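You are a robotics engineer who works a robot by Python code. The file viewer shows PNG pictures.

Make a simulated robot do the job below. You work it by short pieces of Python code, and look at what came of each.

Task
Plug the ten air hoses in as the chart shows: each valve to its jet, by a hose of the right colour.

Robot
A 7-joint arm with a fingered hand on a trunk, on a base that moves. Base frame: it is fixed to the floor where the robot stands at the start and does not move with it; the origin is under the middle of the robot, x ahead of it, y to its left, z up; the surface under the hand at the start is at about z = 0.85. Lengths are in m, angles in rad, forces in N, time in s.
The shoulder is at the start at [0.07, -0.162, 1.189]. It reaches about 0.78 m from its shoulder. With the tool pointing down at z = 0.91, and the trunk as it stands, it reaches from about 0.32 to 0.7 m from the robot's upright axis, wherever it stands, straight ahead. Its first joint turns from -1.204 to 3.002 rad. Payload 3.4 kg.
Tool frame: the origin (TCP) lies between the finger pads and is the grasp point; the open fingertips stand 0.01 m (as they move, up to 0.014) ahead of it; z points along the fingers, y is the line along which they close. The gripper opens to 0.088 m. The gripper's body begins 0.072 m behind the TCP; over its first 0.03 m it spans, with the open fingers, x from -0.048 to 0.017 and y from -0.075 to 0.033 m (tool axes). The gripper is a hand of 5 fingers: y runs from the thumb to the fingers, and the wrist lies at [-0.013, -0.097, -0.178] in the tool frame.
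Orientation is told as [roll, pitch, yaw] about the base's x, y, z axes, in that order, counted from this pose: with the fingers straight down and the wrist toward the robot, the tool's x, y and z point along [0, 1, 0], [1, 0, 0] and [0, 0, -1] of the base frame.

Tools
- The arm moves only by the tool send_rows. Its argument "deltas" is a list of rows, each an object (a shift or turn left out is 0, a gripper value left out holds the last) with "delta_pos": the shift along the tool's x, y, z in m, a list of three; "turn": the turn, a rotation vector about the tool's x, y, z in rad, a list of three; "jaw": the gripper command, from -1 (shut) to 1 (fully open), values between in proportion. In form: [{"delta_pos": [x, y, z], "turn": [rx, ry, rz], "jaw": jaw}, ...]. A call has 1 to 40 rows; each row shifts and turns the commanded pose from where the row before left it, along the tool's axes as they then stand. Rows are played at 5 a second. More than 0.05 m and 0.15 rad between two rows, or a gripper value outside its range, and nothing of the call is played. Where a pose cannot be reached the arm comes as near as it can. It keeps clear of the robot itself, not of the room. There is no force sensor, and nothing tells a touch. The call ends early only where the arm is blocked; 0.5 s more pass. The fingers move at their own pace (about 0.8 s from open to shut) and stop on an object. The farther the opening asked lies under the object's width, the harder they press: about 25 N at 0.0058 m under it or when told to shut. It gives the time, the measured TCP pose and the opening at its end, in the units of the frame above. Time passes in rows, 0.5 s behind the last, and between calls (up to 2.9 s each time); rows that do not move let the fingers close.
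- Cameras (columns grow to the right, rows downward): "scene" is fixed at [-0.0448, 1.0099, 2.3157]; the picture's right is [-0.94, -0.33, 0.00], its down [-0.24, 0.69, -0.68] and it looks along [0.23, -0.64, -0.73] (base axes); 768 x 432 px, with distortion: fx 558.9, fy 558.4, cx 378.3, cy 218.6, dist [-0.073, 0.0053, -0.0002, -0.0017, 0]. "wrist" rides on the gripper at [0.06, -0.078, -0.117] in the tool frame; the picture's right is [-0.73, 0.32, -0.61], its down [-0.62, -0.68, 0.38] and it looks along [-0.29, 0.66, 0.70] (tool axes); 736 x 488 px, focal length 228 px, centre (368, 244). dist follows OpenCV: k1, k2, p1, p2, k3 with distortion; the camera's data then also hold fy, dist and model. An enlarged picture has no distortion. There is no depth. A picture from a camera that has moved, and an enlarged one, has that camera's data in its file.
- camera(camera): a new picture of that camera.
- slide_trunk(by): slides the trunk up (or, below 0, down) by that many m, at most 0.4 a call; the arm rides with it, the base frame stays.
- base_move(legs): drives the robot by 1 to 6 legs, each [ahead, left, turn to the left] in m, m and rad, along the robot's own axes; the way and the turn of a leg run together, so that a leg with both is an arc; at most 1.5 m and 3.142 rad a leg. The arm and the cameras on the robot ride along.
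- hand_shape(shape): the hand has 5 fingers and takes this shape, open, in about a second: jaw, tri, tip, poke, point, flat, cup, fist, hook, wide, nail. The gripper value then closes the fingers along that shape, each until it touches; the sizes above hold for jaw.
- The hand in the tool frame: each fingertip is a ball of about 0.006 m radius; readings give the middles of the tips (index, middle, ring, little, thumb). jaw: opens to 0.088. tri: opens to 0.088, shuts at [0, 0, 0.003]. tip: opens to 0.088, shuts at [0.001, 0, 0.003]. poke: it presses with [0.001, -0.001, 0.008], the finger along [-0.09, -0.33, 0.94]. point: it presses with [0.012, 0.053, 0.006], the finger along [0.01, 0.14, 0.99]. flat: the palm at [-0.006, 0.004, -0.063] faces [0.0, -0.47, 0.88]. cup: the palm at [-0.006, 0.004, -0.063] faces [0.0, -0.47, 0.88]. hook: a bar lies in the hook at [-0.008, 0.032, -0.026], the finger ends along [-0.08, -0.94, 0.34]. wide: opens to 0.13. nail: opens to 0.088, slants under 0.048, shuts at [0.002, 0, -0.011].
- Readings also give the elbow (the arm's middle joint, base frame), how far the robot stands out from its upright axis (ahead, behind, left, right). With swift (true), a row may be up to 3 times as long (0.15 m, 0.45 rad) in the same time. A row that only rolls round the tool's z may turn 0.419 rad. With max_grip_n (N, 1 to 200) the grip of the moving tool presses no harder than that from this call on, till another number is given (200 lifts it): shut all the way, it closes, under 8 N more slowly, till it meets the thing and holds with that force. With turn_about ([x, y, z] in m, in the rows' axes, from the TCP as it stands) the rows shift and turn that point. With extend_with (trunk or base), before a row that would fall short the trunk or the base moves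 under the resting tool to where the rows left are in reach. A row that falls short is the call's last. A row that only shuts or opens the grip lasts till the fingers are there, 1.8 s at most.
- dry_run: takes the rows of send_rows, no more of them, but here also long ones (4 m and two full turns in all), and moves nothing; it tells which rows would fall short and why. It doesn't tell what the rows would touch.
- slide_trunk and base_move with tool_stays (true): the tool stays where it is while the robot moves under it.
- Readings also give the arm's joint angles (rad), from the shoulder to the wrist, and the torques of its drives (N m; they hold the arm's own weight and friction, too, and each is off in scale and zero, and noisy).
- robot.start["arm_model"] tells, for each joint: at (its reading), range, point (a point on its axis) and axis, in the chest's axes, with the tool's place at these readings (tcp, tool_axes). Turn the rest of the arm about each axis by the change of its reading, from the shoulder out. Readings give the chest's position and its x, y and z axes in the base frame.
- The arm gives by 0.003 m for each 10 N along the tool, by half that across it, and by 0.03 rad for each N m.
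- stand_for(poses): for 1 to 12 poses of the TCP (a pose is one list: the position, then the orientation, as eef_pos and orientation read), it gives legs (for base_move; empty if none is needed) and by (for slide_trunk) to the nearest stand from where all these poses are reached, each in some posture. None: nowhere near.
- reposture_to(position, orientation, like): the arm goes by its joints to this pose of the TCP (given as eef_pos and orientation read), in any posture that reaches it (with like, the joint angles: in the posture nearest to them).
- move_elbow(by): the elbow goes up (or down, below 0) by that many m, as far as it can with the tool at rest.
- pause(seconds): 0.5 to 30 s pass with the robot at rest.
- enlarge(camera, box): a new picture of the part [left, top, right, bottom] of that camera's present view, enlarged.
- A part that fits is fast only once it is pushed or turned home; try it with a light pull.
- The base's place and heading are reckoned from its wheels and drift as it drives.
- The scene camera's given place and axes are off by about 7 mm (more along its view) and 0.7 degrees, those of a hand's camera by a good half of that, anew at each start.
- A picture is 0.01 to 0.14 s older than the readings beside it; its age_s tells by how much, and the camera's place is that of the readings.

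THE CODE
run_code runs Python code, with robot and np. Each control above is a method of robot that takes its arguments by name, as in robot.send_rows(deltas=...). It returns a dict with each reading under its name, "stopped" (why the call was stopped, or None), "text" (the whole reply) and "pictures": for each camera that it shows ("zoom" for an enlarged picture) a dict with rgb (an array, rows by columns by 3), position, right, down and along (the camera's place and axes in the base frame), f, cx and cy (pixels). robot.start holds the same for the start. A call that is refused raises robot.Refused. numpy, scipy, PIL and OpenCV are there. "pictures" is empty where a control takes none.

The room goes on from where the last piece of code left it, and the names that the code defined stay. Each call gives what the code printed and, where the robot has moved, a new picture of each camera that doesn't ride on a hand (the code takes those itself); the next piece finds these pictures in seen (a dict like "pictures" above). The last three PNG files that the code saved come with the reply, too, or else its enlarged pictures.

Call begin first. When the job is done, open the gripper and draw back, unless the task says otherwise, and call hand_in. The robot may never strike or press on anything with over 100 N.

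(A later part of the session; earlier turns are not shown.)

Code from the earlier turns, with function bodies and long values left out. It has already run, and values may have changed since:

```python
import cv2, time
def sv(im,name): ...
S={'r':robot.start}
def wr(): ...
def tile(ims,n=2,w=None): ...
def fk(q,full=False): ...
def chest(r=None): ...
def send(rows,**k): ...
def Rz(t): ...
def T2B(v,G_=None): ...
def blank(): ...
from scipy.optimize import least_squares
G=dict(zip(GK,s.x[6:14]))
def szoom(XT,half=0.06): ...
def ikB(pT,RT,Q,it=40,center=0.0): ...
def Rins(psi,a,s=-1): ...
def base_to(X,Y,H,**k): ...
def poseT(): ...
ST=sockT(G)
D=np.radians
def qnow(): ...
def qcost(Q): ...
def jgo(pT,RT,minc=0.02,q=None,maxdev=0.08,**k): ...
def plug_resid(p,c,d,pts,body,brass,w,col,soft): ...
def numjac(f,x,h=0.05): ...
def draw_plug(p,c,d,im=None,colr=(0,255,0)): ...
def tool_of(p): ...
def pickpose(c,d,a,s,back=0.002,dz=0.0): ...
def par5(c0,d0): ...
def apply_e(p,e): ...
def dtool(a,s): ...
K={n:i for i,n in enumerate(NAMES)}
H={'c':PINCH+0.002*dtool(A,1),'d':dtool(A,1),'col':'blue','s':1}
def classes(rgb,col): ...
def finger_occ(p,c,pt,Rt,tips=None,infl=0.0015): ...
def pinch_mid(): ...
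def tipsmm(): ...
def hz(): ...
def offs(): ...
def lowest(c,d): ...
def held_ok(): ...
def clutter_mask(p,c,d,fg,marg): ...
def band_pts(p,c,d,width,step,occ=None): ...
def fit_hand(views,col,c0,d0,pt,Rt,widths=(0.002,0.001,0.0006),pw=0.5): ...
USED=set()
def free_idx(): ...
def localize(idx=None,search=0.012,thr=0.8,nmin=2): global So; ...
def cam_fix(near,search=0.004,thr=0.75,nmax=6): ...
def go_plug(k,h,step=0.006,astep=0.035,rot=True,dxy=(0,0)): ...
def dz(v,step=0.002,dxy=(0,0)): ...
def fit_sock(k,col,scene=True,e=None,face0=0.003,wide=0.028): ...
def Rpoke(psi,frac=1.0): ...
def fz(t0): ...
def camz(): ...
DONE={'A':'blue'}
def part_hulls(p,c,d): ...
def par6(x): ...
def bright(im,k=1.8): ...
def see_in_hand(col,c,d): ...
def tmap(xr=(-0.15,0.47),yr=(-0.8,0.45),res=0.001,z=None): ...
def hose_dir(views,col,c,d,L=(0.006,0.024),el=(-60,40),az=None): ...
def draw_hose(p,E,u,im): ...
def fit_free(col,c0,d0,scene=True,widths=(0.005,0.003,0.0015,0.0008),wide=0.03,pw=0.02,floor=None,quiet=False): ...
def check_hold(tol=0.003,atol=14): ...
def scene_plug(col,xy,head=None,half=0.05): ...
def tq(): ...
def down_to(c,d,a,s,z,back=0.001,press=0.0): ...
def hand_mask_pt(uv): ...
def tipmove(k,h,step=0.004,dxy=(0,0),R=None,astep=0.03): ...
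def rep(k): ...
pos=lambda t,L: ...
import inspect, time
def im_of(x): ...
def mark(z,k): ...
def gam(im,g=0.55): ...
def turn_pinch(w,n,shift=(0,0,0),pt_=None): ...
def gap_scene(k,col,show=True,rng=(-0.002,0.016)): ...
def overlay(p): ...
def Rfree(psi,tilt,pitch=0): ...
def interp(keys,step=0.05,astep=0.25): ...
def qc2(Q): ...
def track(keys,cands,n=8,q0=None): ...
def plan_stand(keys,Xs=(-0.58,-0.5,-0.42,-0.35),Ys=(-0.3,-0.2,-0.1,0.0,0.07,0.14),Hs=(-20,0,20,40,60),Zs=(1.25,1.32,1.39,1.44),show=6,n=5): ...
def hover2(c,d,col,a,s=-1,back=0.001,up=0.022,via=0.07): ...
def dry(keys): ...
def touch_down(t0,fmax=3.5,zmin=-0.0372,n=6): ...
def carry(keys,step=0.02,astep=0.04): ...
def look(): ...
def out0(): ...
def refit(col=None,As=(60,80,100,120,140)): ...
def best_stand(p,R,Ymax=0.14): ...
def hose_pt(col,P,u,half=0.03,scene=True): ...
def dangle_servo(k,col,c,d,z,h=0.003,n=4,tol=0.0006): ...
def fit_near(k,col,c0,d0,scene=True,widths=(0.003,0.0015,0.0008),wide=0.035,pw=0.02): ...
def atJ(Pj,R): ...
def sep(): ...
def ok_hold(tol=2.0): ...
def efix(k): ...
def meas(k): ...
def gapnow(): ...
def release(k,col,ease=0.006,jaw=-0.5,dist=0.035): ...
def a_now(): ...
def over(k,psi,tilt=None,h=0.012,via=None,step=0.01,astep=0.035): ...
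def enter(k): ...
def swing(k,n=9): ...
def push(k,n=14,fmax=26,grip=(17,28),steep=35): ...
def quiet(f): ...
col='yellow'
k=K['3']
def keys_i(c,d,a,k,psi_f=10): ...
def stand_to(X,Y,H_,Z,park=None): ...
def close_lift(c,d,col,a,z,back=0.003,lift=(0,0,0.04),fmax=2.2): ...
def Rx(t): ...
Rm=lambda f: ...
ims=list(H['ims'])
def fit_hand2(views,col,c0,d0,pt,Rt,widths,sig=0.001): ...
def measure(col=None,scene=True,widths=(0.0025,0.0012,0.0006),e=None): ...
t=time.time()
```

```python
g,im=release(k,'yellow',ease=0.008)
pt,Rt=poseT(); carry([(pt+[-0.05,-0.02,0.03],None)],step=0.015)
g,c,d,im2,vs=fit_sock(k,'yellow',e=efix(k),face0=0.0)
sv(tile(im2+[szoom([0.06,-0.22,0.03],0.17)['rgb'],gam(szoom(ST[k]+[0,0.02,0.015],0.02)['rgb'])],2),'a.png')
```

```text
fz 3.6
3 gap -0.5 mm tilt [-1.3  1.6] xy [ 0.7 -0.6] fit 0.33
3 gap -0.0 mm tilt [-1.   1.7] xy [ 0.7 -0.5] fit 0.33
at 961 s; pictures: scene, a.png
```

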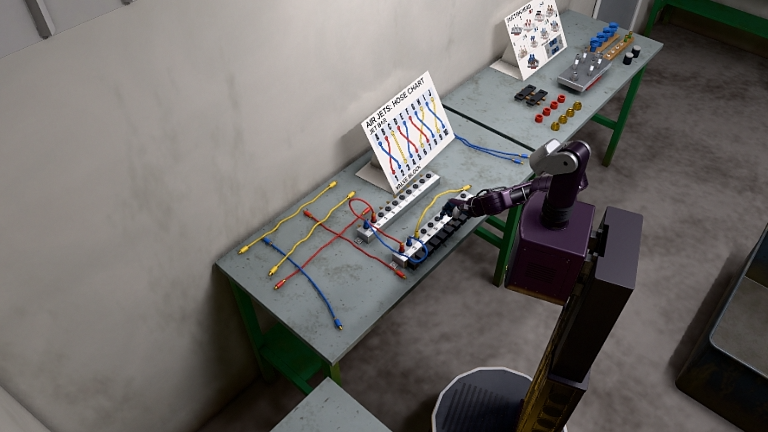

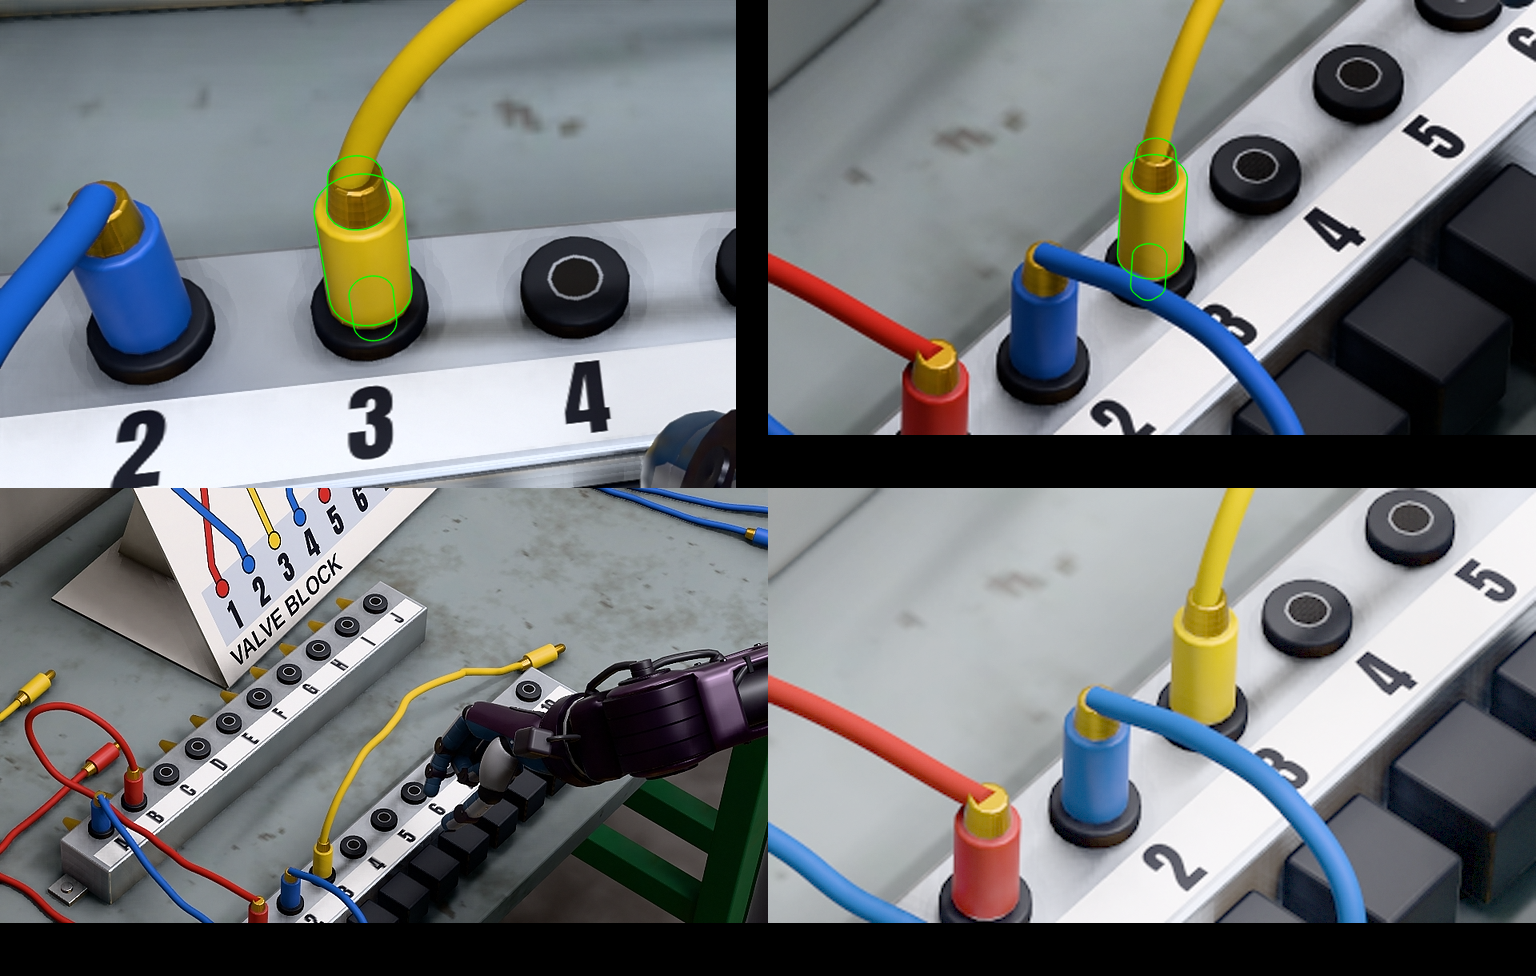

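```python
USED.add(k); DONE['3']='yellow'; k=K['C']
pt,Rt=poseT(); carry([(pt+[-0.02,-0.03,0.06],None)],step=0.02)
c,d,hs=scene_plug(col,[0.03,-0.40],head=D(-105)); psi=np.degrees(np.arctan2(d[1],d[0]))+90; print(psi)
def keys_2(c,d,a,k,psi_f=10):
    pg,Rg=pickpose(c,d,D(a),-1,0.003); psi=(np.degrees(np.arctan2(d[1],d[0]))+90+180)%360-180
    return [(pg,Rg),(pg+[0.0,0.0,0.06],Rg),([0.14,0.5*(c[1]+ST[k][1]),0.08],Rins(D(0.5*(psi+psi_f)),D(15))),(ST[k]+[0,0,0.035],Rins(D(psi_f),D(50))),(ST[k]+[0,0,0.01],Rins(D(psi_f),D(33)))]
st,qs=plan_stand(keys_2(c,d,62,k),Xs=(-0.58,-0.5,-0.42,-0.35),Ys=(-0.3,-0.2,-0.1,0.0,0.1),Hs=(-20,0,20,40),Zs=(1.2,1.28,1.36,1.44),n=5)
sv(tile([draw_plug(hs,c,d),wr()['rgb']],2),'a.png')
```

```text
scene plug [ 0.0351 -0.4102 -0.0381] [-0.311 -0.95   0.   ] 0.34
-18.104753037453662
here [ 1.08  1.5   0.86 24.48 28.74]
[-0.35  0.1 ] 0 1.36 score 0.60 worst 0.41 [ 0.33  1.1  -1.1   1.32  0.05 -0.77  1.23] [ 0.52  0.76 -0.93  1.24  1.69 -0.51 -0.15]
[-0.35  0.1 ] 20 1.28 score 0.64 worst 0.37 [ 0.13  1.63 -1.38  1.65 -0.   -0.75  1.96] [ 0.73  1.43 -1.5   1.67 -0.13  0.1   2.2 ]
[-0.35  0.1 ] 0 1.28 score 0.68 worst 0.44 [ 0.52  1.33 -1.27  1.62  0.21 -0.89  1.22] [ 0.69  0.96 -1.1   1.53  1.55 -0.5   0.23]
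[-0.5  0. ] 40 1.28 score 0.69 worst 0.42 [ 0.09  1.6  -1.34  1.45  0.37 -0.7   1.9 ] [ 0.57  1.37 -1.24  1.22 -0.24  0.24  2.5 ]
[-0.35  0.1 ] 20 1.36 score 0.70 worst 0.47 [-0.04  1.36 -1.19  1.35 -0.08 -0.7   1.95] [ 0.53  1.23 -1.42  1.4   0.45  0.2   1.55]
[-0.42  0.1 ] 0 1.28 score 0.75 worst 0.49 [ 0.83  1.17 -1.49  1.37  0.35 -0.84  1.09] [ 0.82  0.75 -1.06  1.15  1.73 -0.64 -0.04]
at 962 s; pictures: scene, a.png
```

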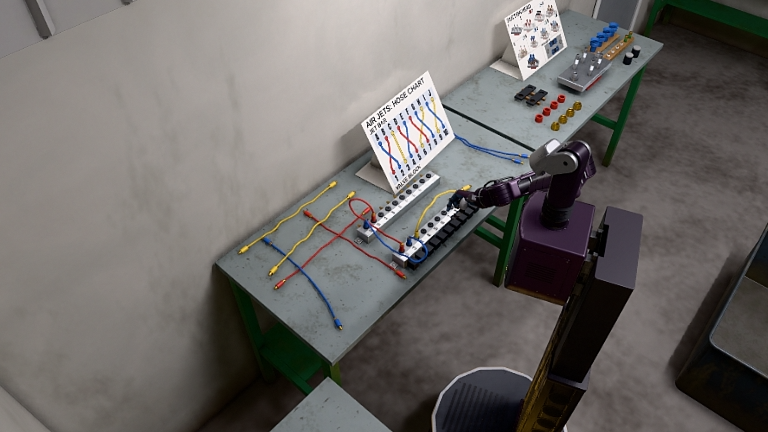

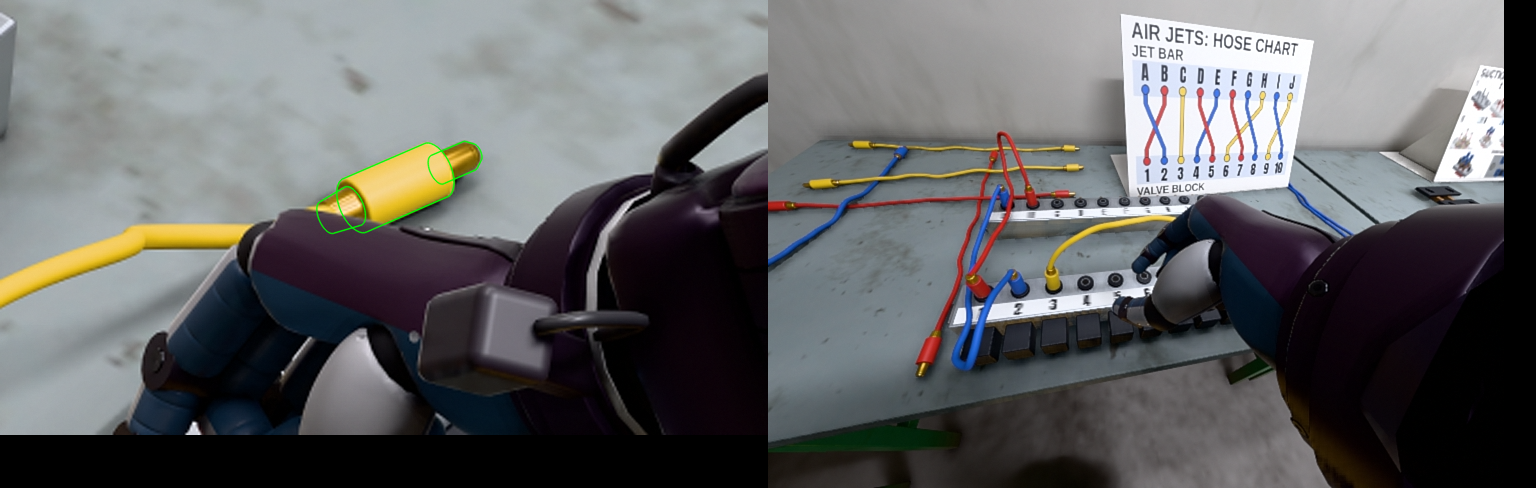

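```python
a=D(68); pg,Rg=pickpose(c,d,a,-1,0.003); ims=[]
try:
    send([{'jaw':-0.5}],max_grip_n=11)
    kk=[([-0.06,-0.33,0.15],Rins(D(-20),D(0))),(pg+[0,-0.03,0.11],Rg)]
    if dry(kk+keys_2(c,d,68,k)): carry(kk,step=0.03,astep=0.12)
    else: raise RuntimeError('reach')
    c,d,z=hover2(c,d,col,a,back=0.003,via=None); ims+=[draw_plug(z,c,d)]
    close_lift(c,d,col,a,z,back=0.003,lift=(0.01,0.005,0.05)); ok_hold(); ims+=H['ims']
    kk=[([0.12,-0.28,0.13],Rins(D(-5),D(-5))),([0.155,-0.12,0.19],Rins(D(10),D(25)))]
    if dry(kk+[(ST[k]+[0,0,0.035],Rins(D(10),D(55)))]):
        carry(kk,step=0.015,astep=0.04); refit(As=(30,50,70,90)); ims+=H['ims']
finally: sv(tile(ims+[szoom([0.08,-0.12,0.08],0.17)['rgb']],2),'a.png')
```

```text
11 rows every row is in reach
fingertips at the last pose, as now bent (base frame): [[0.424, -0.269, 0.903], [0.398, -0.292, 0.
NO: would fall short: row 2, 3, 4 (row 2: joint 1 at its end (1 is at the shoulder); short by 0.007 m and 0.0 rad; another posture of the arm reaches the last pose; with extend_with the robot looks for a place from which the rows are in reach)
fingertips at the last pose, as now bent (base frame): [[0.175, -0.529, 0.877], [0.167, -0.508, 0.919], [0.158, -0.514, 0.931], [0.153, -0.518, 0.94], [0.149, -
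Traceback (most recent call last):
  File "code190", line 8, in <module>
    c,d,z=hover2(c,d,col,a,back=0.003,via=None); ims+=[draw_plug(z,c,d)]
          ~~~~~~^^^^^^^^^^^^^^^^^^^^^^^^^^^^^^^
  File "code122", line 5, in hover2
    if gotoT(pg+off+[0,0,up],Rg,step=0.015) is None: raise RuntimeError('no reach')
                                                     ^^^^^^^^^^^^^^^^^^^^^^^^^^^^^^
RuntimeError: no reach
at 965 s; pictures: scene, a.png
```

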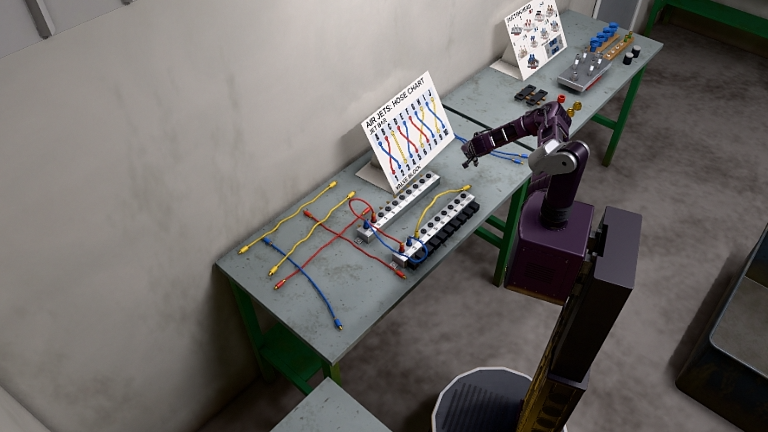

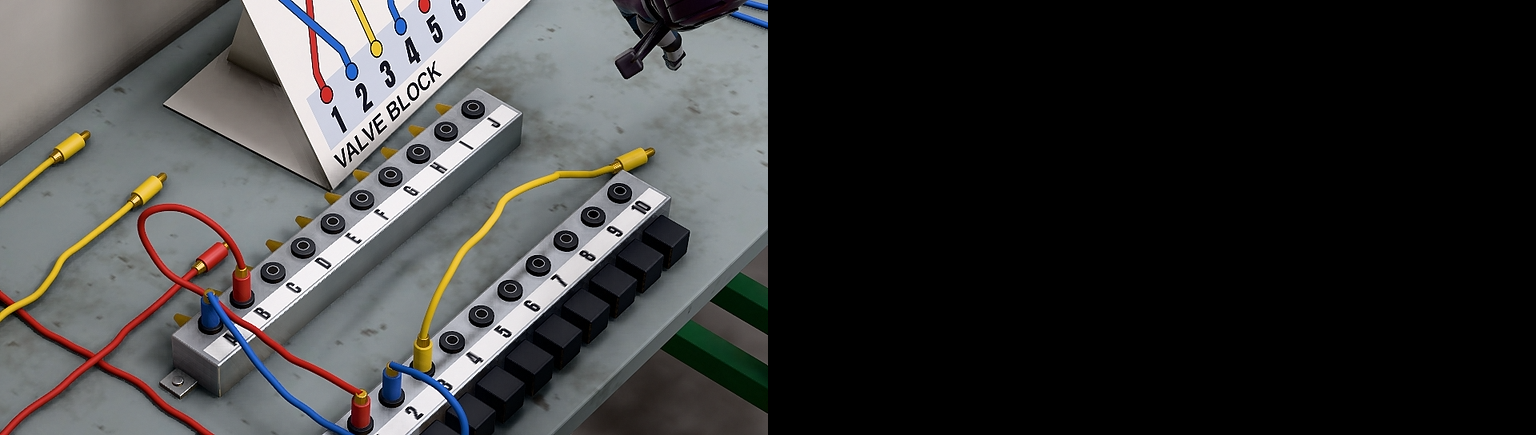

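```python
print(qnow().round(2))
def qc2(Q): return qcost(Q)+2*np.exp(-(Q[...,3]-0.3)/0.2)+2*np.exp(np.minimum((Q[...,1]-1.5)/0.18,1.5))+2*np.exp((Q[...,3]-2.35)/0.15)
st,qs=plan_stand(keys_2(c,d,68,k),Xs=(-0.58,-0.5,-0.42),Ys=(-0.3,-0.2,-0.1,0.0,0.1),Hs=(-20,-5,10,25),Zs=(1.25,1.3,1.35,1.4),n=5)
blank()
```

```text
[-0.85  1.71  0.13  1.58  0.66 -0.81  1.3 ]
here [ 1.5   2.31  1.53 21.97 25.96]
[-0.42  0.  ] 25 1.4 score 0.90 worst 0.53 [-0.35  0.6   0.28  1.26 -0.05 -0.73  0.66] [ 0.19  0.7  -0.35  1.08  1.54 -0.5  -0.16]
[-0.42  0.1 ] 10 1.3 score 1.12 worst 0.63 [-0.18  0.93  0.04  1.34  0.32 -0.82  0.49] [ 0.53  0.89 -0.75  1.21  1.7  -0.63 -0.08]
[-0.42  0.  ] -5 1.35 score 1.19 worst 0.80 [ 0.69  0.87 -1.37  1.33  0.2  -0.93  1.19] [ 0.82  0.36 -1.16  0.88  1.61 -0.5  -0.04]
[-0.42  0.1 ] -5 1.3 score 1.19 worst 0.79 [ 0.6   1.01 -1.05  1.25  0.38 -0.78  0.81] [ 0.86  0.58 -1.08  0.98  1.76 -0.66 -0.16]
[-0.42  0.  ] 10 1.4 score 1.21 worst 0.85 [-0.02  0.69 -0.22  1.22 -0.06 -0.8   0.77] [ 0.54  0.52 -0.74  0.88  1.6  -0.5  -0.23]
[-0.42  0.1 ] 25 1.35 score 1.24 worst 0.75 [-0.39  0.67  0.59  1.14  0.3  -0.65  0.17] [ 0.03  0.87 -0.11  1.12  1.74 -0.68 -0.32]
at 965 s; pictures: n.png
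```

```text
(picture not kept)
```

```python
stand_to(-0.44,0.0,3,1.35)
a=D(68); pg,Rg=pickpose(c,d,a,-1,0.003); ims=[]
try:
    jgo(pg+[0,-0.02,0.10],Rg,qref=np.array([0.5,0.8,-1.0,1.3,0.2,-0.9,1.1]),wref=0.5,minc=0.02,maxdev=0.1)
    if not dry(keys_2(c,d,68,k)): raise RuntimeError('reach')
    c,d,z=hover2(c,d,col,a,back=0.003,via=None); ims+=[draw_plug(z,c,d)]
    close_lift(c,d,col,a,z,back=0.003,lift=(0.01,0.005,0.05)); ok_hold(); ims+=H['ims']
    kk=[([0.12,-0.28,0.13],Rins(D(-5),D(-5))),([0.155,-0.12,0.19],Rins(D(10),D(25)))]
    if dry(kk+[(ST[k]+[0,0,0.035],Rins(D(10),D(55)))]):
        carry(kk,step=0.015,astep=0.04); refit(As=(30,50,70,90)); ims+=H['ims']
finally: sv(tile(ims+[szoom([0.08,-0.12,0.08],0.17)['rgb']],2),'a.png')
```

```text
base [-0.439  -0.0014  0.1822] None
chest 1.342 [-1.18  1.97  0.18  1.72  0.43 -0.79  1.76] [ 0.038 -0.435  0.076]
localized ['I', 'J'] res 0.00 shift [ 0.  -0.  -0.7] turn [-0.1 -0.4  0.4]
jgo q [ 0.47  1.38 -1.09  1.71  0.4  -1.01  1.23] margin 0.40 dev 0.114 clear ('valve', 0.08)
Traceback (most recent call last):
  File "code192", line 5, in <module>
    jgo(pg+[0,-0.02,0.10],Rg,qref=np.array([0.5,0.8,-1.0,1.3,0.2,-0.9,1.1]),wref=0.5,minc=0.02,maxdev=0.1)
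    ~~~^^^^^^^^^^^^^^^^^^^^^^^^^^^^^^^^^^^^^^^^^^^^^^^^^^^^^^^^^^^^^^^^^^^^^^^^^^^^^^^^^^^^^^^^^^^^^^^^^^^
  File "code25", line 26, in jgo
    if min(pc.values())<minc or dev>maxdev: raise RuntimeError('path: %s dev %.3f'%(pc,dev))
                                            ^^^^^^^^^^^^^^^^^^^^^^^^^^^^^^^^^^^^^^^^^^^^^^^^
RuntimeError: path: {'table': 0.102, 'valve': 0.08, 'jet': 0.112, 'wall': 0.389, 'ltable': 0.766, 'chart': 0.181} dev 0.114
at 972 s; pictures: scene, a.png
```

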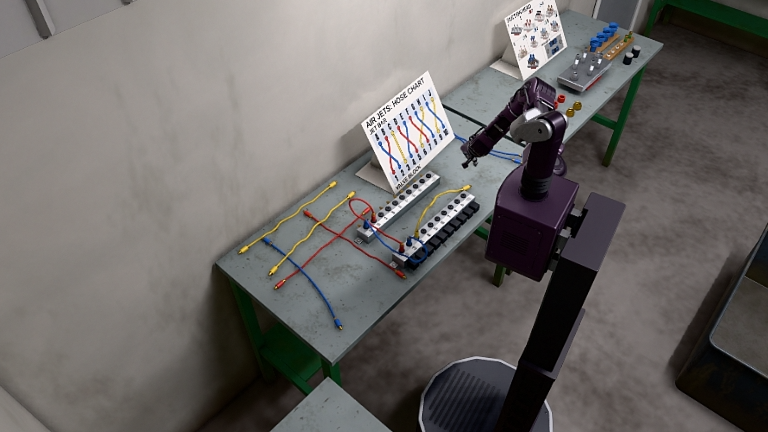

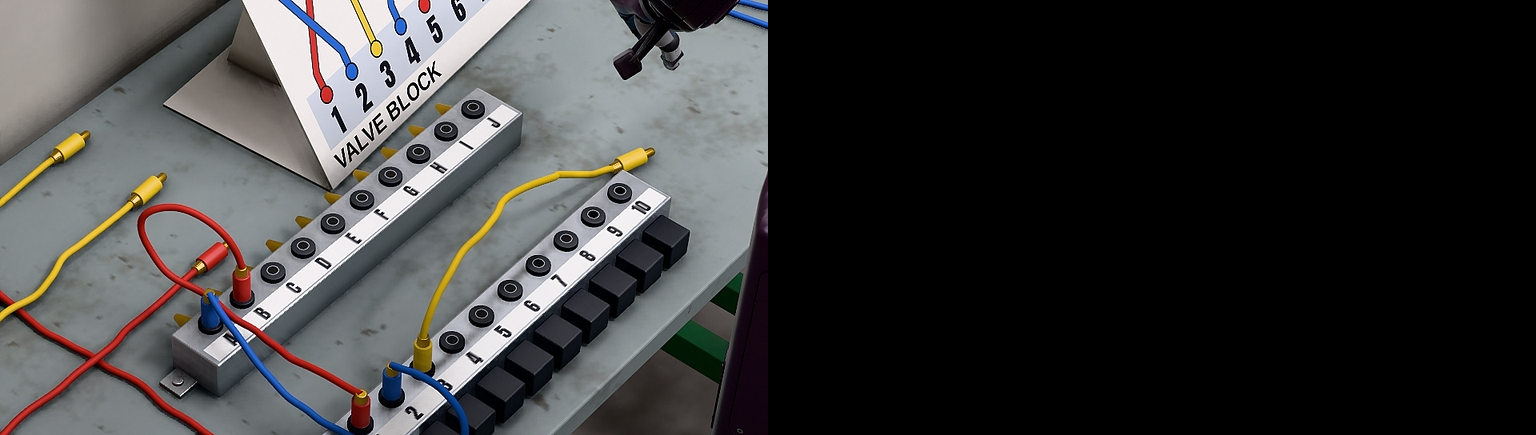

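```python
jgo(pg+[0,-0.02,0.12],Rg,qref=np.array([0.5,0.8,-1.0,1.3,0.2,-0.9,1.1]),wref=0.5,minc=0.04,maxdev=0.16)
base_to(-0.44,0.0,D(0)); print(poseT()[0],qnow().round(2))
carry([([-0.02,-0.38,0.14],Rins(D(-5),D(-10)))],step=0.03,astep=0.12); quiet(lambda: localize(search=0.025)); localize()
ims=[]
try:
    carry([(pg+[0,-0.02,0.10],Rg)],step=0.03,astep=0.12); print(qnow().round(2))
    if not dry(keys_2(c,d,68,k)): raise RuntimeError('reach')
    c,d,z=hover2(c,d,col,a,back=0.003,via=None); ims+=[draw_plug(z,c,d)]
    close_lift(c,d,col,a,z,back=0.003,lift=(0.01,0.005,0.05)); ok_hold(); ims+=H['ims']
    kk=[([0.12,-0.28,0.13],Rins(D(-5),D(-5))),([0.155,-0.12,0.19],Rins(D(10),D(25)))]
    if dry(kk+[(ST[k]+[0,0,0.035],Rins(D(10),D(55)))]):
        carry(kk,step=0.015,astep=0.04); refit(As=(30,50,70,90)); ims+=H['ims']
finally: sv(tile(ims+[szoom([0.08,-0.12,0.08],0.17)['rgb']],2),'a.png')
```

```text
jgo q [ 0.49  1.43 -1.07  1.76  0.44 -1.04  1.2 ] margin 0.38 dev 0.107 clear ('valve', 0.093)
base [-0.4413 -0.0051  0.0017] None
[-0.049  -0.5078  0.0831] [-0.97  1.83  0.2   1.84  0.52 -0.92  1.5 ]
localized ['5', '6', '7', '8', '9', '10', 'D', 'E', 'F', 'G', 'H', 'I', 'J'] res 0.02 shift [-0.  -0.  -0.8] turn [-1.2  2.1  0. ]
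[-1.15  2.48 -0.02  1.79  0.39 -0.66  2.19]
7 rows would fall short: row 1, 2, 3, 4, 5, 6, 7 (row 1: joint 1 at its end (1 is at the shoulder); short by 0.111 m and 0.052 rad; another posture of the arm reaches the last pose; with extend_with the robot looks for a place from which the rows are in reach)
fingertips at the last pose, as now bent (base frame): [[0.422, -0.275, 0.902], [0.396, -0.298, 0.933], [0.389, -0.312, 0.932], [0.386, -0.322, 0.932], [0.388, -0.268, 0.902]]
Traceback (most recent call last):
  File "code193", line 8, in <module>
    if not dry(keys_2(c,d,68,k)): raise RuntimeError('reach')
                                  ^^^^^^^^^^^^^^^^^^^^^^^^^^^
RuntimeError: reach
at 980 s; pictures: scene, a.png
```

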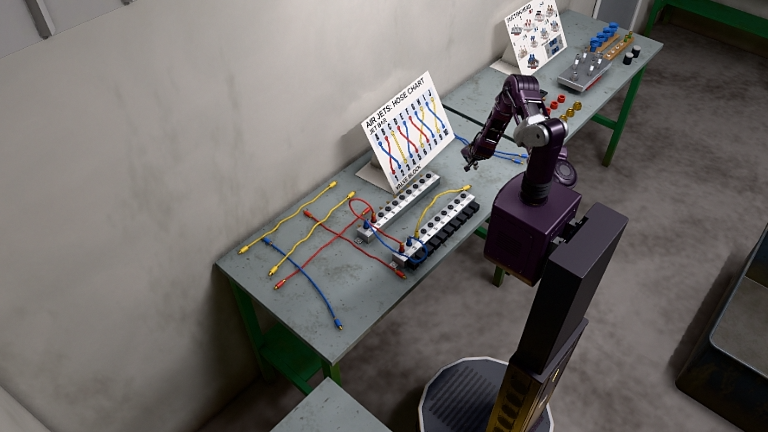

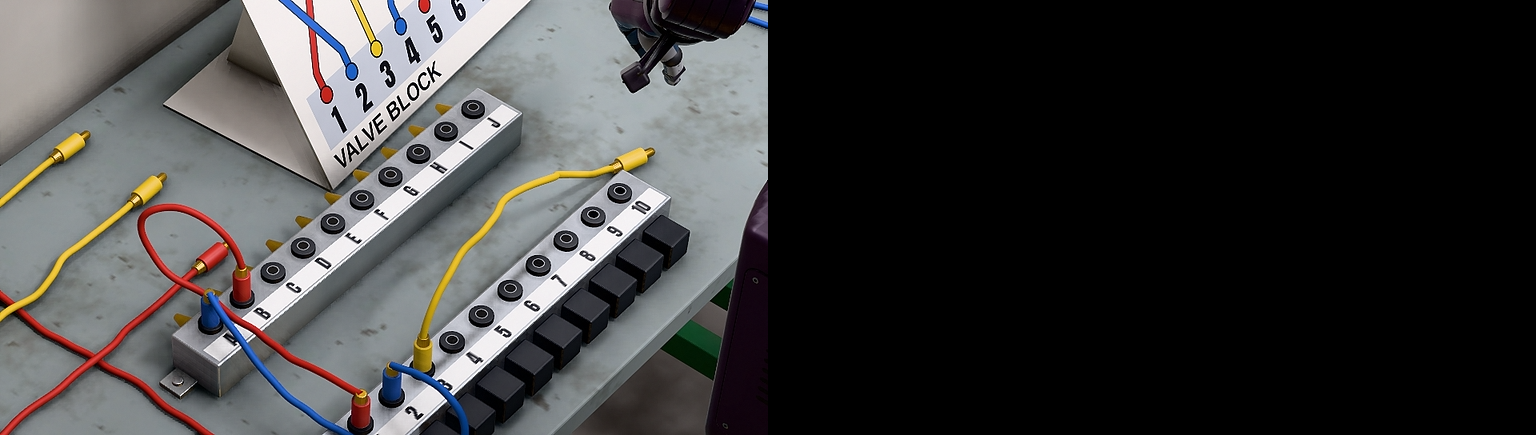

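```python
def sing(P):
    s_=P[:,1]; w=P[:,5]-s_; e=P[:,3]-s_; w=w/np.linalg.norm(w,axis=1,keepdims=True); e=e/np.linalg.norm(e,axis=1,keepdims=True)
    g=np.arccos(-w[:,1])-np.arccos((w*e).sum(1)); return 1.5*np.exp(-np.maximum(g,-0.1)/0.18)
src=inspect.getsource(track).replace("cc=np.where(ok,qc2(Q),20)","cc=np.where(ok,qc2(Q)+sing(P),20)"); exec(src)
QH=np.array([0.35,0.55,-0.55,1.55,0.1,-0.6,0.6])
def home(minc=0.05,maxdev=0.19,q=QH):
    "reset the arm to a low-elbow posture"
    cp,cR=chest(); p_,R_=fk(q); pT=Rz(-G['th'])@(cp+cR@p_-T2B(np.zeros(3))); RT=Rz(-G['th'])@cR@R_
    print('home at',pT.round(3),RT[:,2].round(2)); jgo(pT,RT,q=q,minc=minc,maxdev=maxdev); print(qnow().round(2))
p_,R_=fk(QH); print(p_,R_.round(2))
st,qs=plan_stand(keys_2(c,d,68,k),Xs=(-0.62,-0.55,-0.48,-0.42),Ys=(-0.3,-0.2,-0.1,0.0,0.1),Hs=(-30,-15,0,15,30),Zs=(1.25,1.3,1.35,1.4),n=5)
blank()
```

```text
[ 0.5892 -0.1798 -0.3841] [[-0.12  0.9   0.42]
 [ 0.99  0.12  0.03]
 [-0.02  0.42 -0.91]]
here [ 1.38  2.2   1.58  1.47 23.49]
[-0.42  0.  ] 15 1.4 score 1.11 worst 0.67 [-0.14  0.72 -0.13  1.24 -0.05 -0.79  0.82] [ 0.44  0.61 -0.65  0.96  1.58 -0.49 -0.19]
[-0.42  0.  ] 0 1.35 score 1.26 worst 0.84 [ 0.63  0.97 -1.35  1.38  0.19 -0.93  1.27] [ 0.76  0.48 -1.1   0.99  1.54 -0.49  0.05]
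[-0.42  0.1 ] 0 1.3 score 1.28 worst 0.77 [ 0.21  0.94 -0.42  1.29  0.31 -0.84  0.55] [ 0.77  0.7  -0.99  1.07  1.72 -0.65 -0.12]
[-0.42  0.  ] -15 1.3 score 1.28 worst 0.82 [ 1.08  0.75 -1.78  1.41  0.36 -0.99  1.23] [ 0.97  0.21 -1.3   0.89  1.58 -0.57  0.08]
[-0.42  0.1 ] -15 1.25 score 1.29 worst 0.87 [ 1.12  0.91 -1.65  1.3   0.54 -0.81  0.9 ] [ 1.07  0.42 -1.31  0.96  1.81 -0.69 -0.08]
[-0.44 -0.  ] 0 1.32 score 1.38 worst 0.93 [ 0.89  1.   -1.63  1.43  0.31 -0.95  1.33] [ 0.86  0.49 -1.17  0.99  1.56 -0.51  0.13]
at 980 s; pictures: n.png
```

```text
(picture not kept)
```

```python
Qs,er,Pp=ikB(np.array([[0.50,-0.33,-0.22]]),Rfree(D(-10),0,D(45))[None],np.array([[0.2,0.5,-0.3,1.7,0.0,-0.5,0.4]]),it=30); QH=Qs[0]; print(QH.round(2),er)
home(q=QH)
ims=[]
try:
    kk=[(pg+[0,-0.02,0.08],Rg)]
    if not dry(kk+keys_2(c,d,68,k)): raise RuntimeError('reach')
    carry(kk,step=0.03,astep=0.12); print(qnow().round(2))
    c,d,z=hover2(c,d,col,a,back=0.003,via=None); ims+=[draw_plug(z,c,d)]
    if not dry(keys_2(c,d,68,k)): raise RuntimeError('reach')
    close_lift(c,d,col,a,z,back=0.003,lift=(0.01,0.005,0.05)); ok_hold(); ims+=H['ims']
    kk=[([0.12,-0.28,0.13],Rins(D(-5),D(-5))),([0.155,-0.12,0.19],Rins(D(10),D(25)))]
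    if dry(kk+[(ST[k]+[0,0,0.035],Rins(D(10),D(55)))]):
        carry(kk,step=0.015,astep=0.04); refit(As=(30,50,70,90)); ims+=H['ims']
finally: sv(tile(ims+[szoom([0.08,-0.12,0.08],0.17)['rgb']],2),'a.png')
```

```text
[-0.15  0.64  0.17  2.15  0.04 -0.67  0.63] [0.]
home at [ 0.062 -0.333  0.202] [ 0.7  -0.12 -0.71]
jgo q [-0.15  0.64  0.17  2.15  0.04 -0.67  0.63] margin 0.36 dev 0.081 clear ('valve', 0.084)
[-0.15  0.62  0.17  2.15  0.04 -0.68  0.61]
10 rows every row is in reach
fingertips at the last pose, as now bent (base frame): [[0.423, -0.272, 0.903], [0.396, -0.296, 0.
[ 0.17  0.71 -0.14  1.62  0.12 -1.24  0.4 ]
plug [ 0.0333 -0.409  -0.0381] [-0.299 -0.954  0.   ] 0.08 q [ 0.16  0.6  -0.2   1.47 -0.01 -1.1   0.46]
7 rows every row is in reach
fingertips at the last pose, as now bent (base frame): [[0.423, -0.27, 0.902], [0.397, -0.293, 0.9
 z -0.0323 fz -0.4
 z -0.0330 fz -0.1
 z -0.0362 fz 0.6
 z -0.0364 fz 3.8
[[0.3, 11.1, 4.0], [-7.3, -3.1, -38.9], [0.2, -12.4, 2.6]]
plug [ 0.045  -0.4058  0.0104] [-0.31 -0.95  0.02] err 0.17 | tool [-3.3  0.   5.4] [-0.93 -0.01  0.36] a 69 out 1.4 along 4.4 sh [0. 0. 0.] 
(np.float64(1.4), np.float64(4.4))
6 rows every row is in reach
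fingertips at the last pose, as now bent (base frame): [[0.418, -0.268, 0.929], [0.394, -0.31, 0.9
plug [ 0.1543 -0.114   0.1923] [ 0.38 -0.27 -0.88] err 0.23 | tool [3.7 0.7 2.5] [-0.68  0.33  0.65] a 46 out 2.4 along -2.1 sh [0. 0. 0.] 
(np.float64(2.0), np.float64(-3.3))
at 1001 s; pictures: scene, a.png
```

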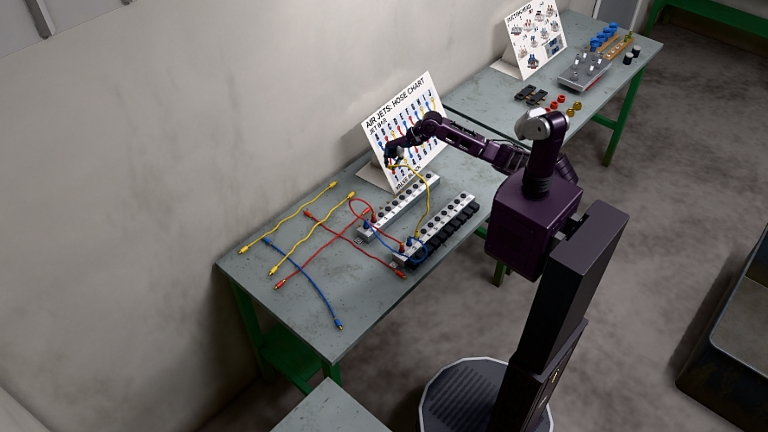

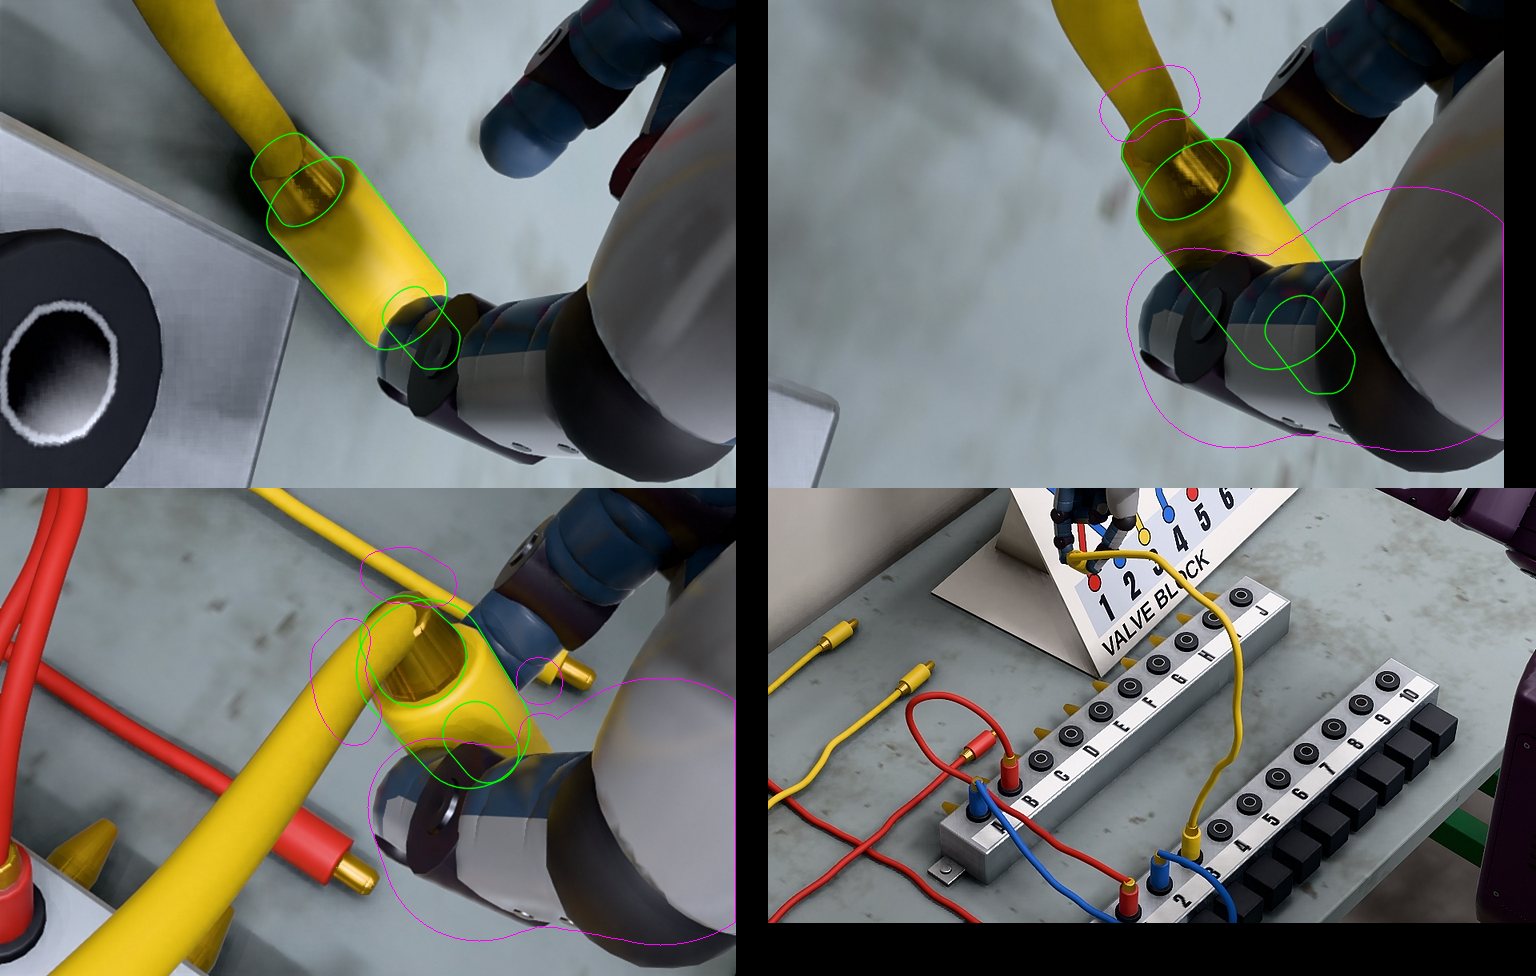

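```python
src=inspect.getsource(fit_hand).replace("oy/0.001*0.7,","oy/0.001*1.2,(d@Rt[:,1])/0.1*1.5,"); exec(src)
H['c']=np.array([-3.3,0,5.4])*1e-3; H['d']=dtool(D(66),-1)
ims=[]
try:
    kk=[([0.165,-0.03,0.285],Rins(D(10),D(35))),([0.165,-0.06,0.19],Rins(D(10),D(50)))]
    if dry(kk+[(ST[k]+[0,0,0.035],Rins(D(10),D(55)))]): carry(kk,step=0.015,astep=0.04)
    ims+=[szoom([0.08,-0.08,0.1],0.17)['rgb']]
    over(k,10,55); ims+=H['ims']
finally: sv(tile(ims+[szoom([0.08,-0.08,0.08],0.17)['rgb']],2),'a.png')
```

```text
5 rows every row is in reach
fingertips at the last pose, as now bent (base frame): [[0.416, -0.269, 0.925], [0.392, -0.311, 0.
4 rows every row is in reach
fingertips at the last pose, as now bent (base frame): [[0.416, -0.268, 0.899], [0.396, -0.298, 0.
plug [ 0.1564 -0.0718  0.0452] [ 0.04 -0.19 -0.98] err 0.10 | tool [-2.1 -1.   4. ] [-0.92  0.01  0.4 ] a 67 out 0.5 along 2.8 sh [0. 0. 0.] 
(np.float64(1.5), np.float64(4.0))
plug [ 0.158  -0.0716  0.0461] [ 0.05 -0.2  -0.98] err 0.16 | tool [-2.2 -0.8  4.3] [-0.92  0.01  0.39] a 67 out 0.6 along 3.0 sh [-1.4 -0.  -1.2] 
   tip ball [ 0.1 -0.4 25.1] tilt 11.7 gap 33.4 tips [[2.2, 11.1, 3.7], [-0.2, -12.1, 1.9]]
at 1009 s; pictures: scene, a.png
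```

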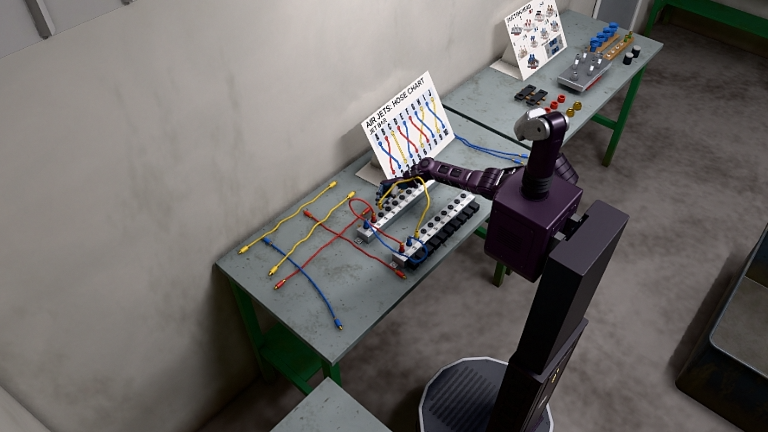

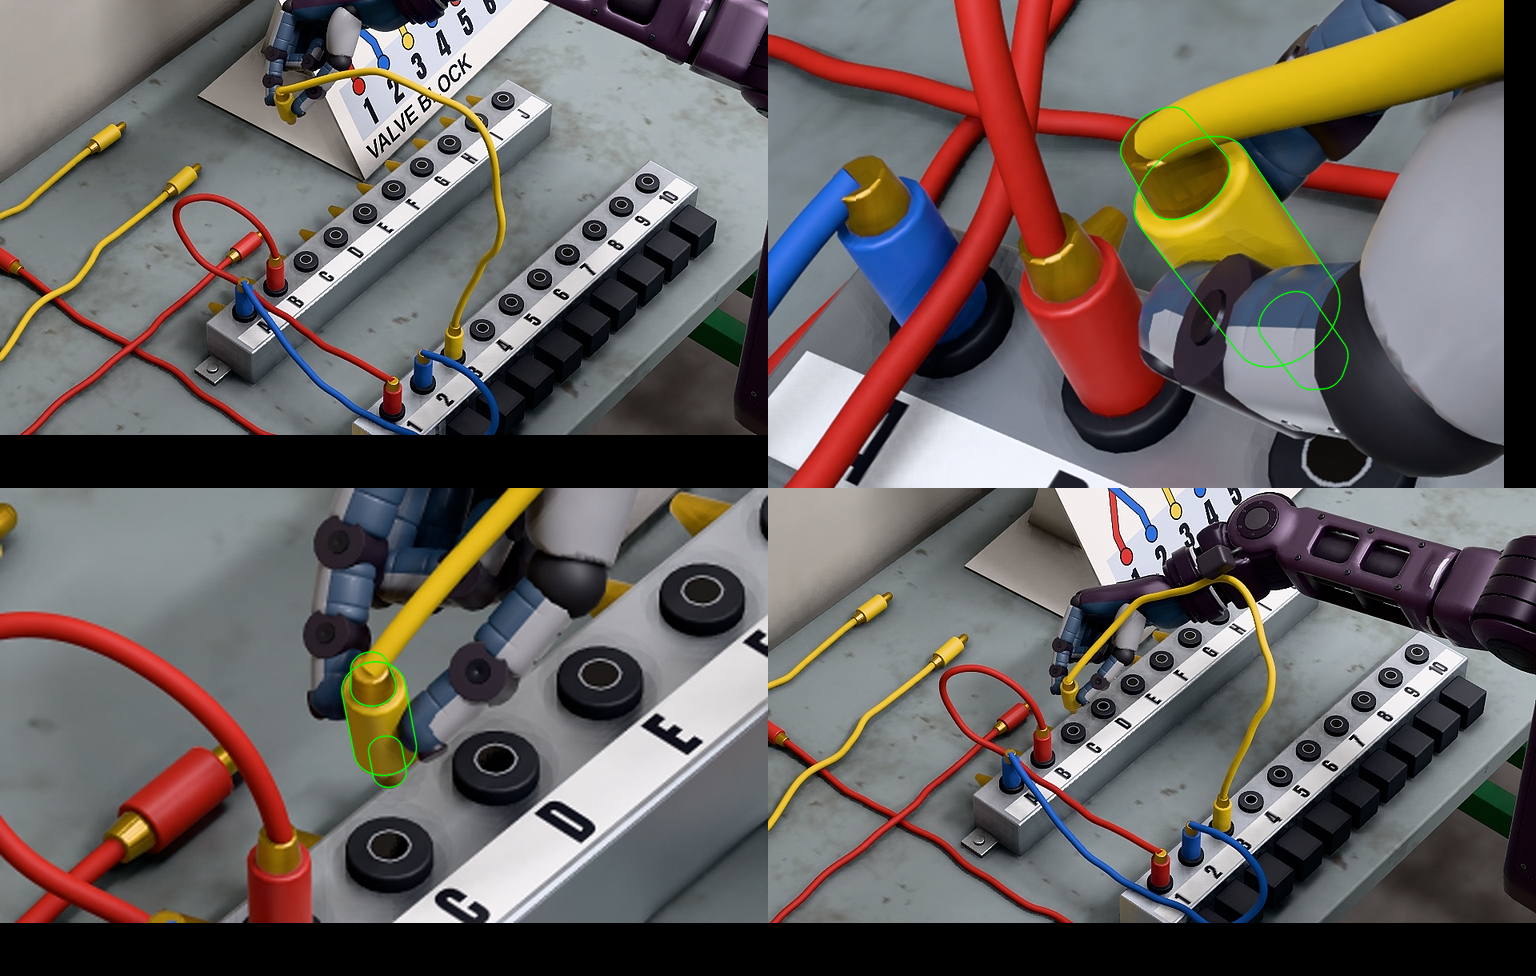

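```python
def push(k,n=16,fmax=25,grip=(17,28),steep=35):
    firm=gapnow()<0.0068; send([{'jaw':-1}],max_grip_n=grip[1] if firm else grip[0]); snapped=False
    for i in range(n):
        g=gapnow(); f=fz(S['t0'])
        if f>fmax: print('force limit'); break
        if g<0.0068 and not firm: send([{'jaw':-1}],max_grip_n=grip[1]); firm=True
        pt,Rt=poseT(); yh=Rt[:2,1]/np.linalg.norm(Rt[:2,1])
        top=(H['cw']-ST[k])[:2]; v=np.clip(-top*0.5+H['dw'][:2]*0.008-(0.0003*yh if f>8 else 0),-0.0011,0.0011); ht=np.degrees(np.arccos(-Rt[2,2])); dv=-0.0015 if f<17 else -0.0007
        if ht>steep+2 and g<0.0095: turn_pinch(Rt[:,1]*D(-min(6,ht-steep)),3,shift=(v[0],v[1],dv))
        else: dz(dv,dxy=v)
        if sep()<0.016: print('fingers off'); break
        quiet(lambda: measure(e=efix(k))); g2=gapnow()
        print('   gap %.1f top'%(g2*1000),((H['cw']-ST[k])[:2]*1000).round(1),H['dw'][:2].round(3),offs(),'fz %.1f tcp z %.4f hand %.0f err %.2f'%(fz(S['t0']),poseT()[0][2],ht,H['err']))
        if g2<0.0006 or (snapped and g2<0.003): return True
        snapped=(g-g2>0.002 and g2<0.003)
    return False
try:
    tp=enter(k); swing(k); ims=list(H['ims']); print(push(k))
finally: sv(tile(ims+H['ims'],2),'a.png')
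```

```text
plug [ 0.1566 -0.072   0.0286] [ 0.05 -0.21 -0.98] err 0.16 | tool [-2.  -0.9  3.9] [-0.92  0.02  0.39] a 67 out 0.4 along 2.7 sh [-1.   0.  -1.6] 
   tip ball [-1.3 -0.9  7.6] tilt 12.2 gap 15.9 tips [[2.2, 11.1, 3.7], [-0.2, -12.1, 1.9]]
plug [ 0.1568 -0.07    0.0275] [ 0.05 -0.21 -0.98] err 0.16 | tool [-2.2 -0.7  4.2] [-0.92  0.02  0.38] a 68 out 0.7 along 2.9 sh [-0.9 -0.2 -1.2] 
   tip ball [-1.   0.9  6.5] tilt 12.6 gap 14.8 tips [[2.2, 11.1, 3.7], [-0.2, -12.1, 1.9]]
plug [ 0.157  -0.0705  0.0269] [ 0.05 -0.21 -0.98] err 0.18 | tool [-2.2 -0.7  4.2] [-0.92  0.02  0.38] a 68 out 0.6 along 2.9 sh [-1.2  0.  -1.7] 
   tip ball [-0.9  0.3  6. ] tilt 12.7 gap 14.3 tips [[2.2, 11.1, 3.7], [-0.2, -12.1, 1.9]]
plug [ 0.159  -0.0702  0.0252] [ 0.03 -0.24 -0.97] err 0.18 | tool [-1.3 -0.9  4.1] [-0.93 -0.01  0.36] a 69 out 0.9 along 2.1 sh [-0.3 -0.3 -0.7] 
   tip ball [0.8 0.2 4.3] tilt 13.8 gap 12.6 tips [[0.0, 9.8, 4.3], [1.2, -11.8, 2.3]]
fz 4.7
plug [ 0.1612 -0.0751  0.0213] [ 0.36 -0.3  -0.88] err 0.16 | tool [-3.8 -0.6  2.5] [-0.93  0.31  0.21] a 77 out -1.0 along 3.6 sh [-1.4 -0.6 -0.7] 
   tip ball [10.1 -6.1  2.3] tilt 28.2 gap 9.8 tips [[1.4, 10.2, 3.6], [-4.2, -12.7, 2.2]]
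fz 1.9
Traceback (most recent call last):
  File "code197", line 19, in <module>
    tp=enter(k); swing(k); ims=list(H['ims']); print(push(k))
                 ~~~~~^^^
  File "code166", line 15, in swing
    if np.linalg.norm(tp[:2])>0.0045: raise RuntimeError('tip off the hole')
                                      ^^^^^^^^^^^^^^^^^^^^^^^^^^^^^^^^^^^^^^
RuntimeError: tip off the hole
at 1013 s; pictures: scene, a.png
```

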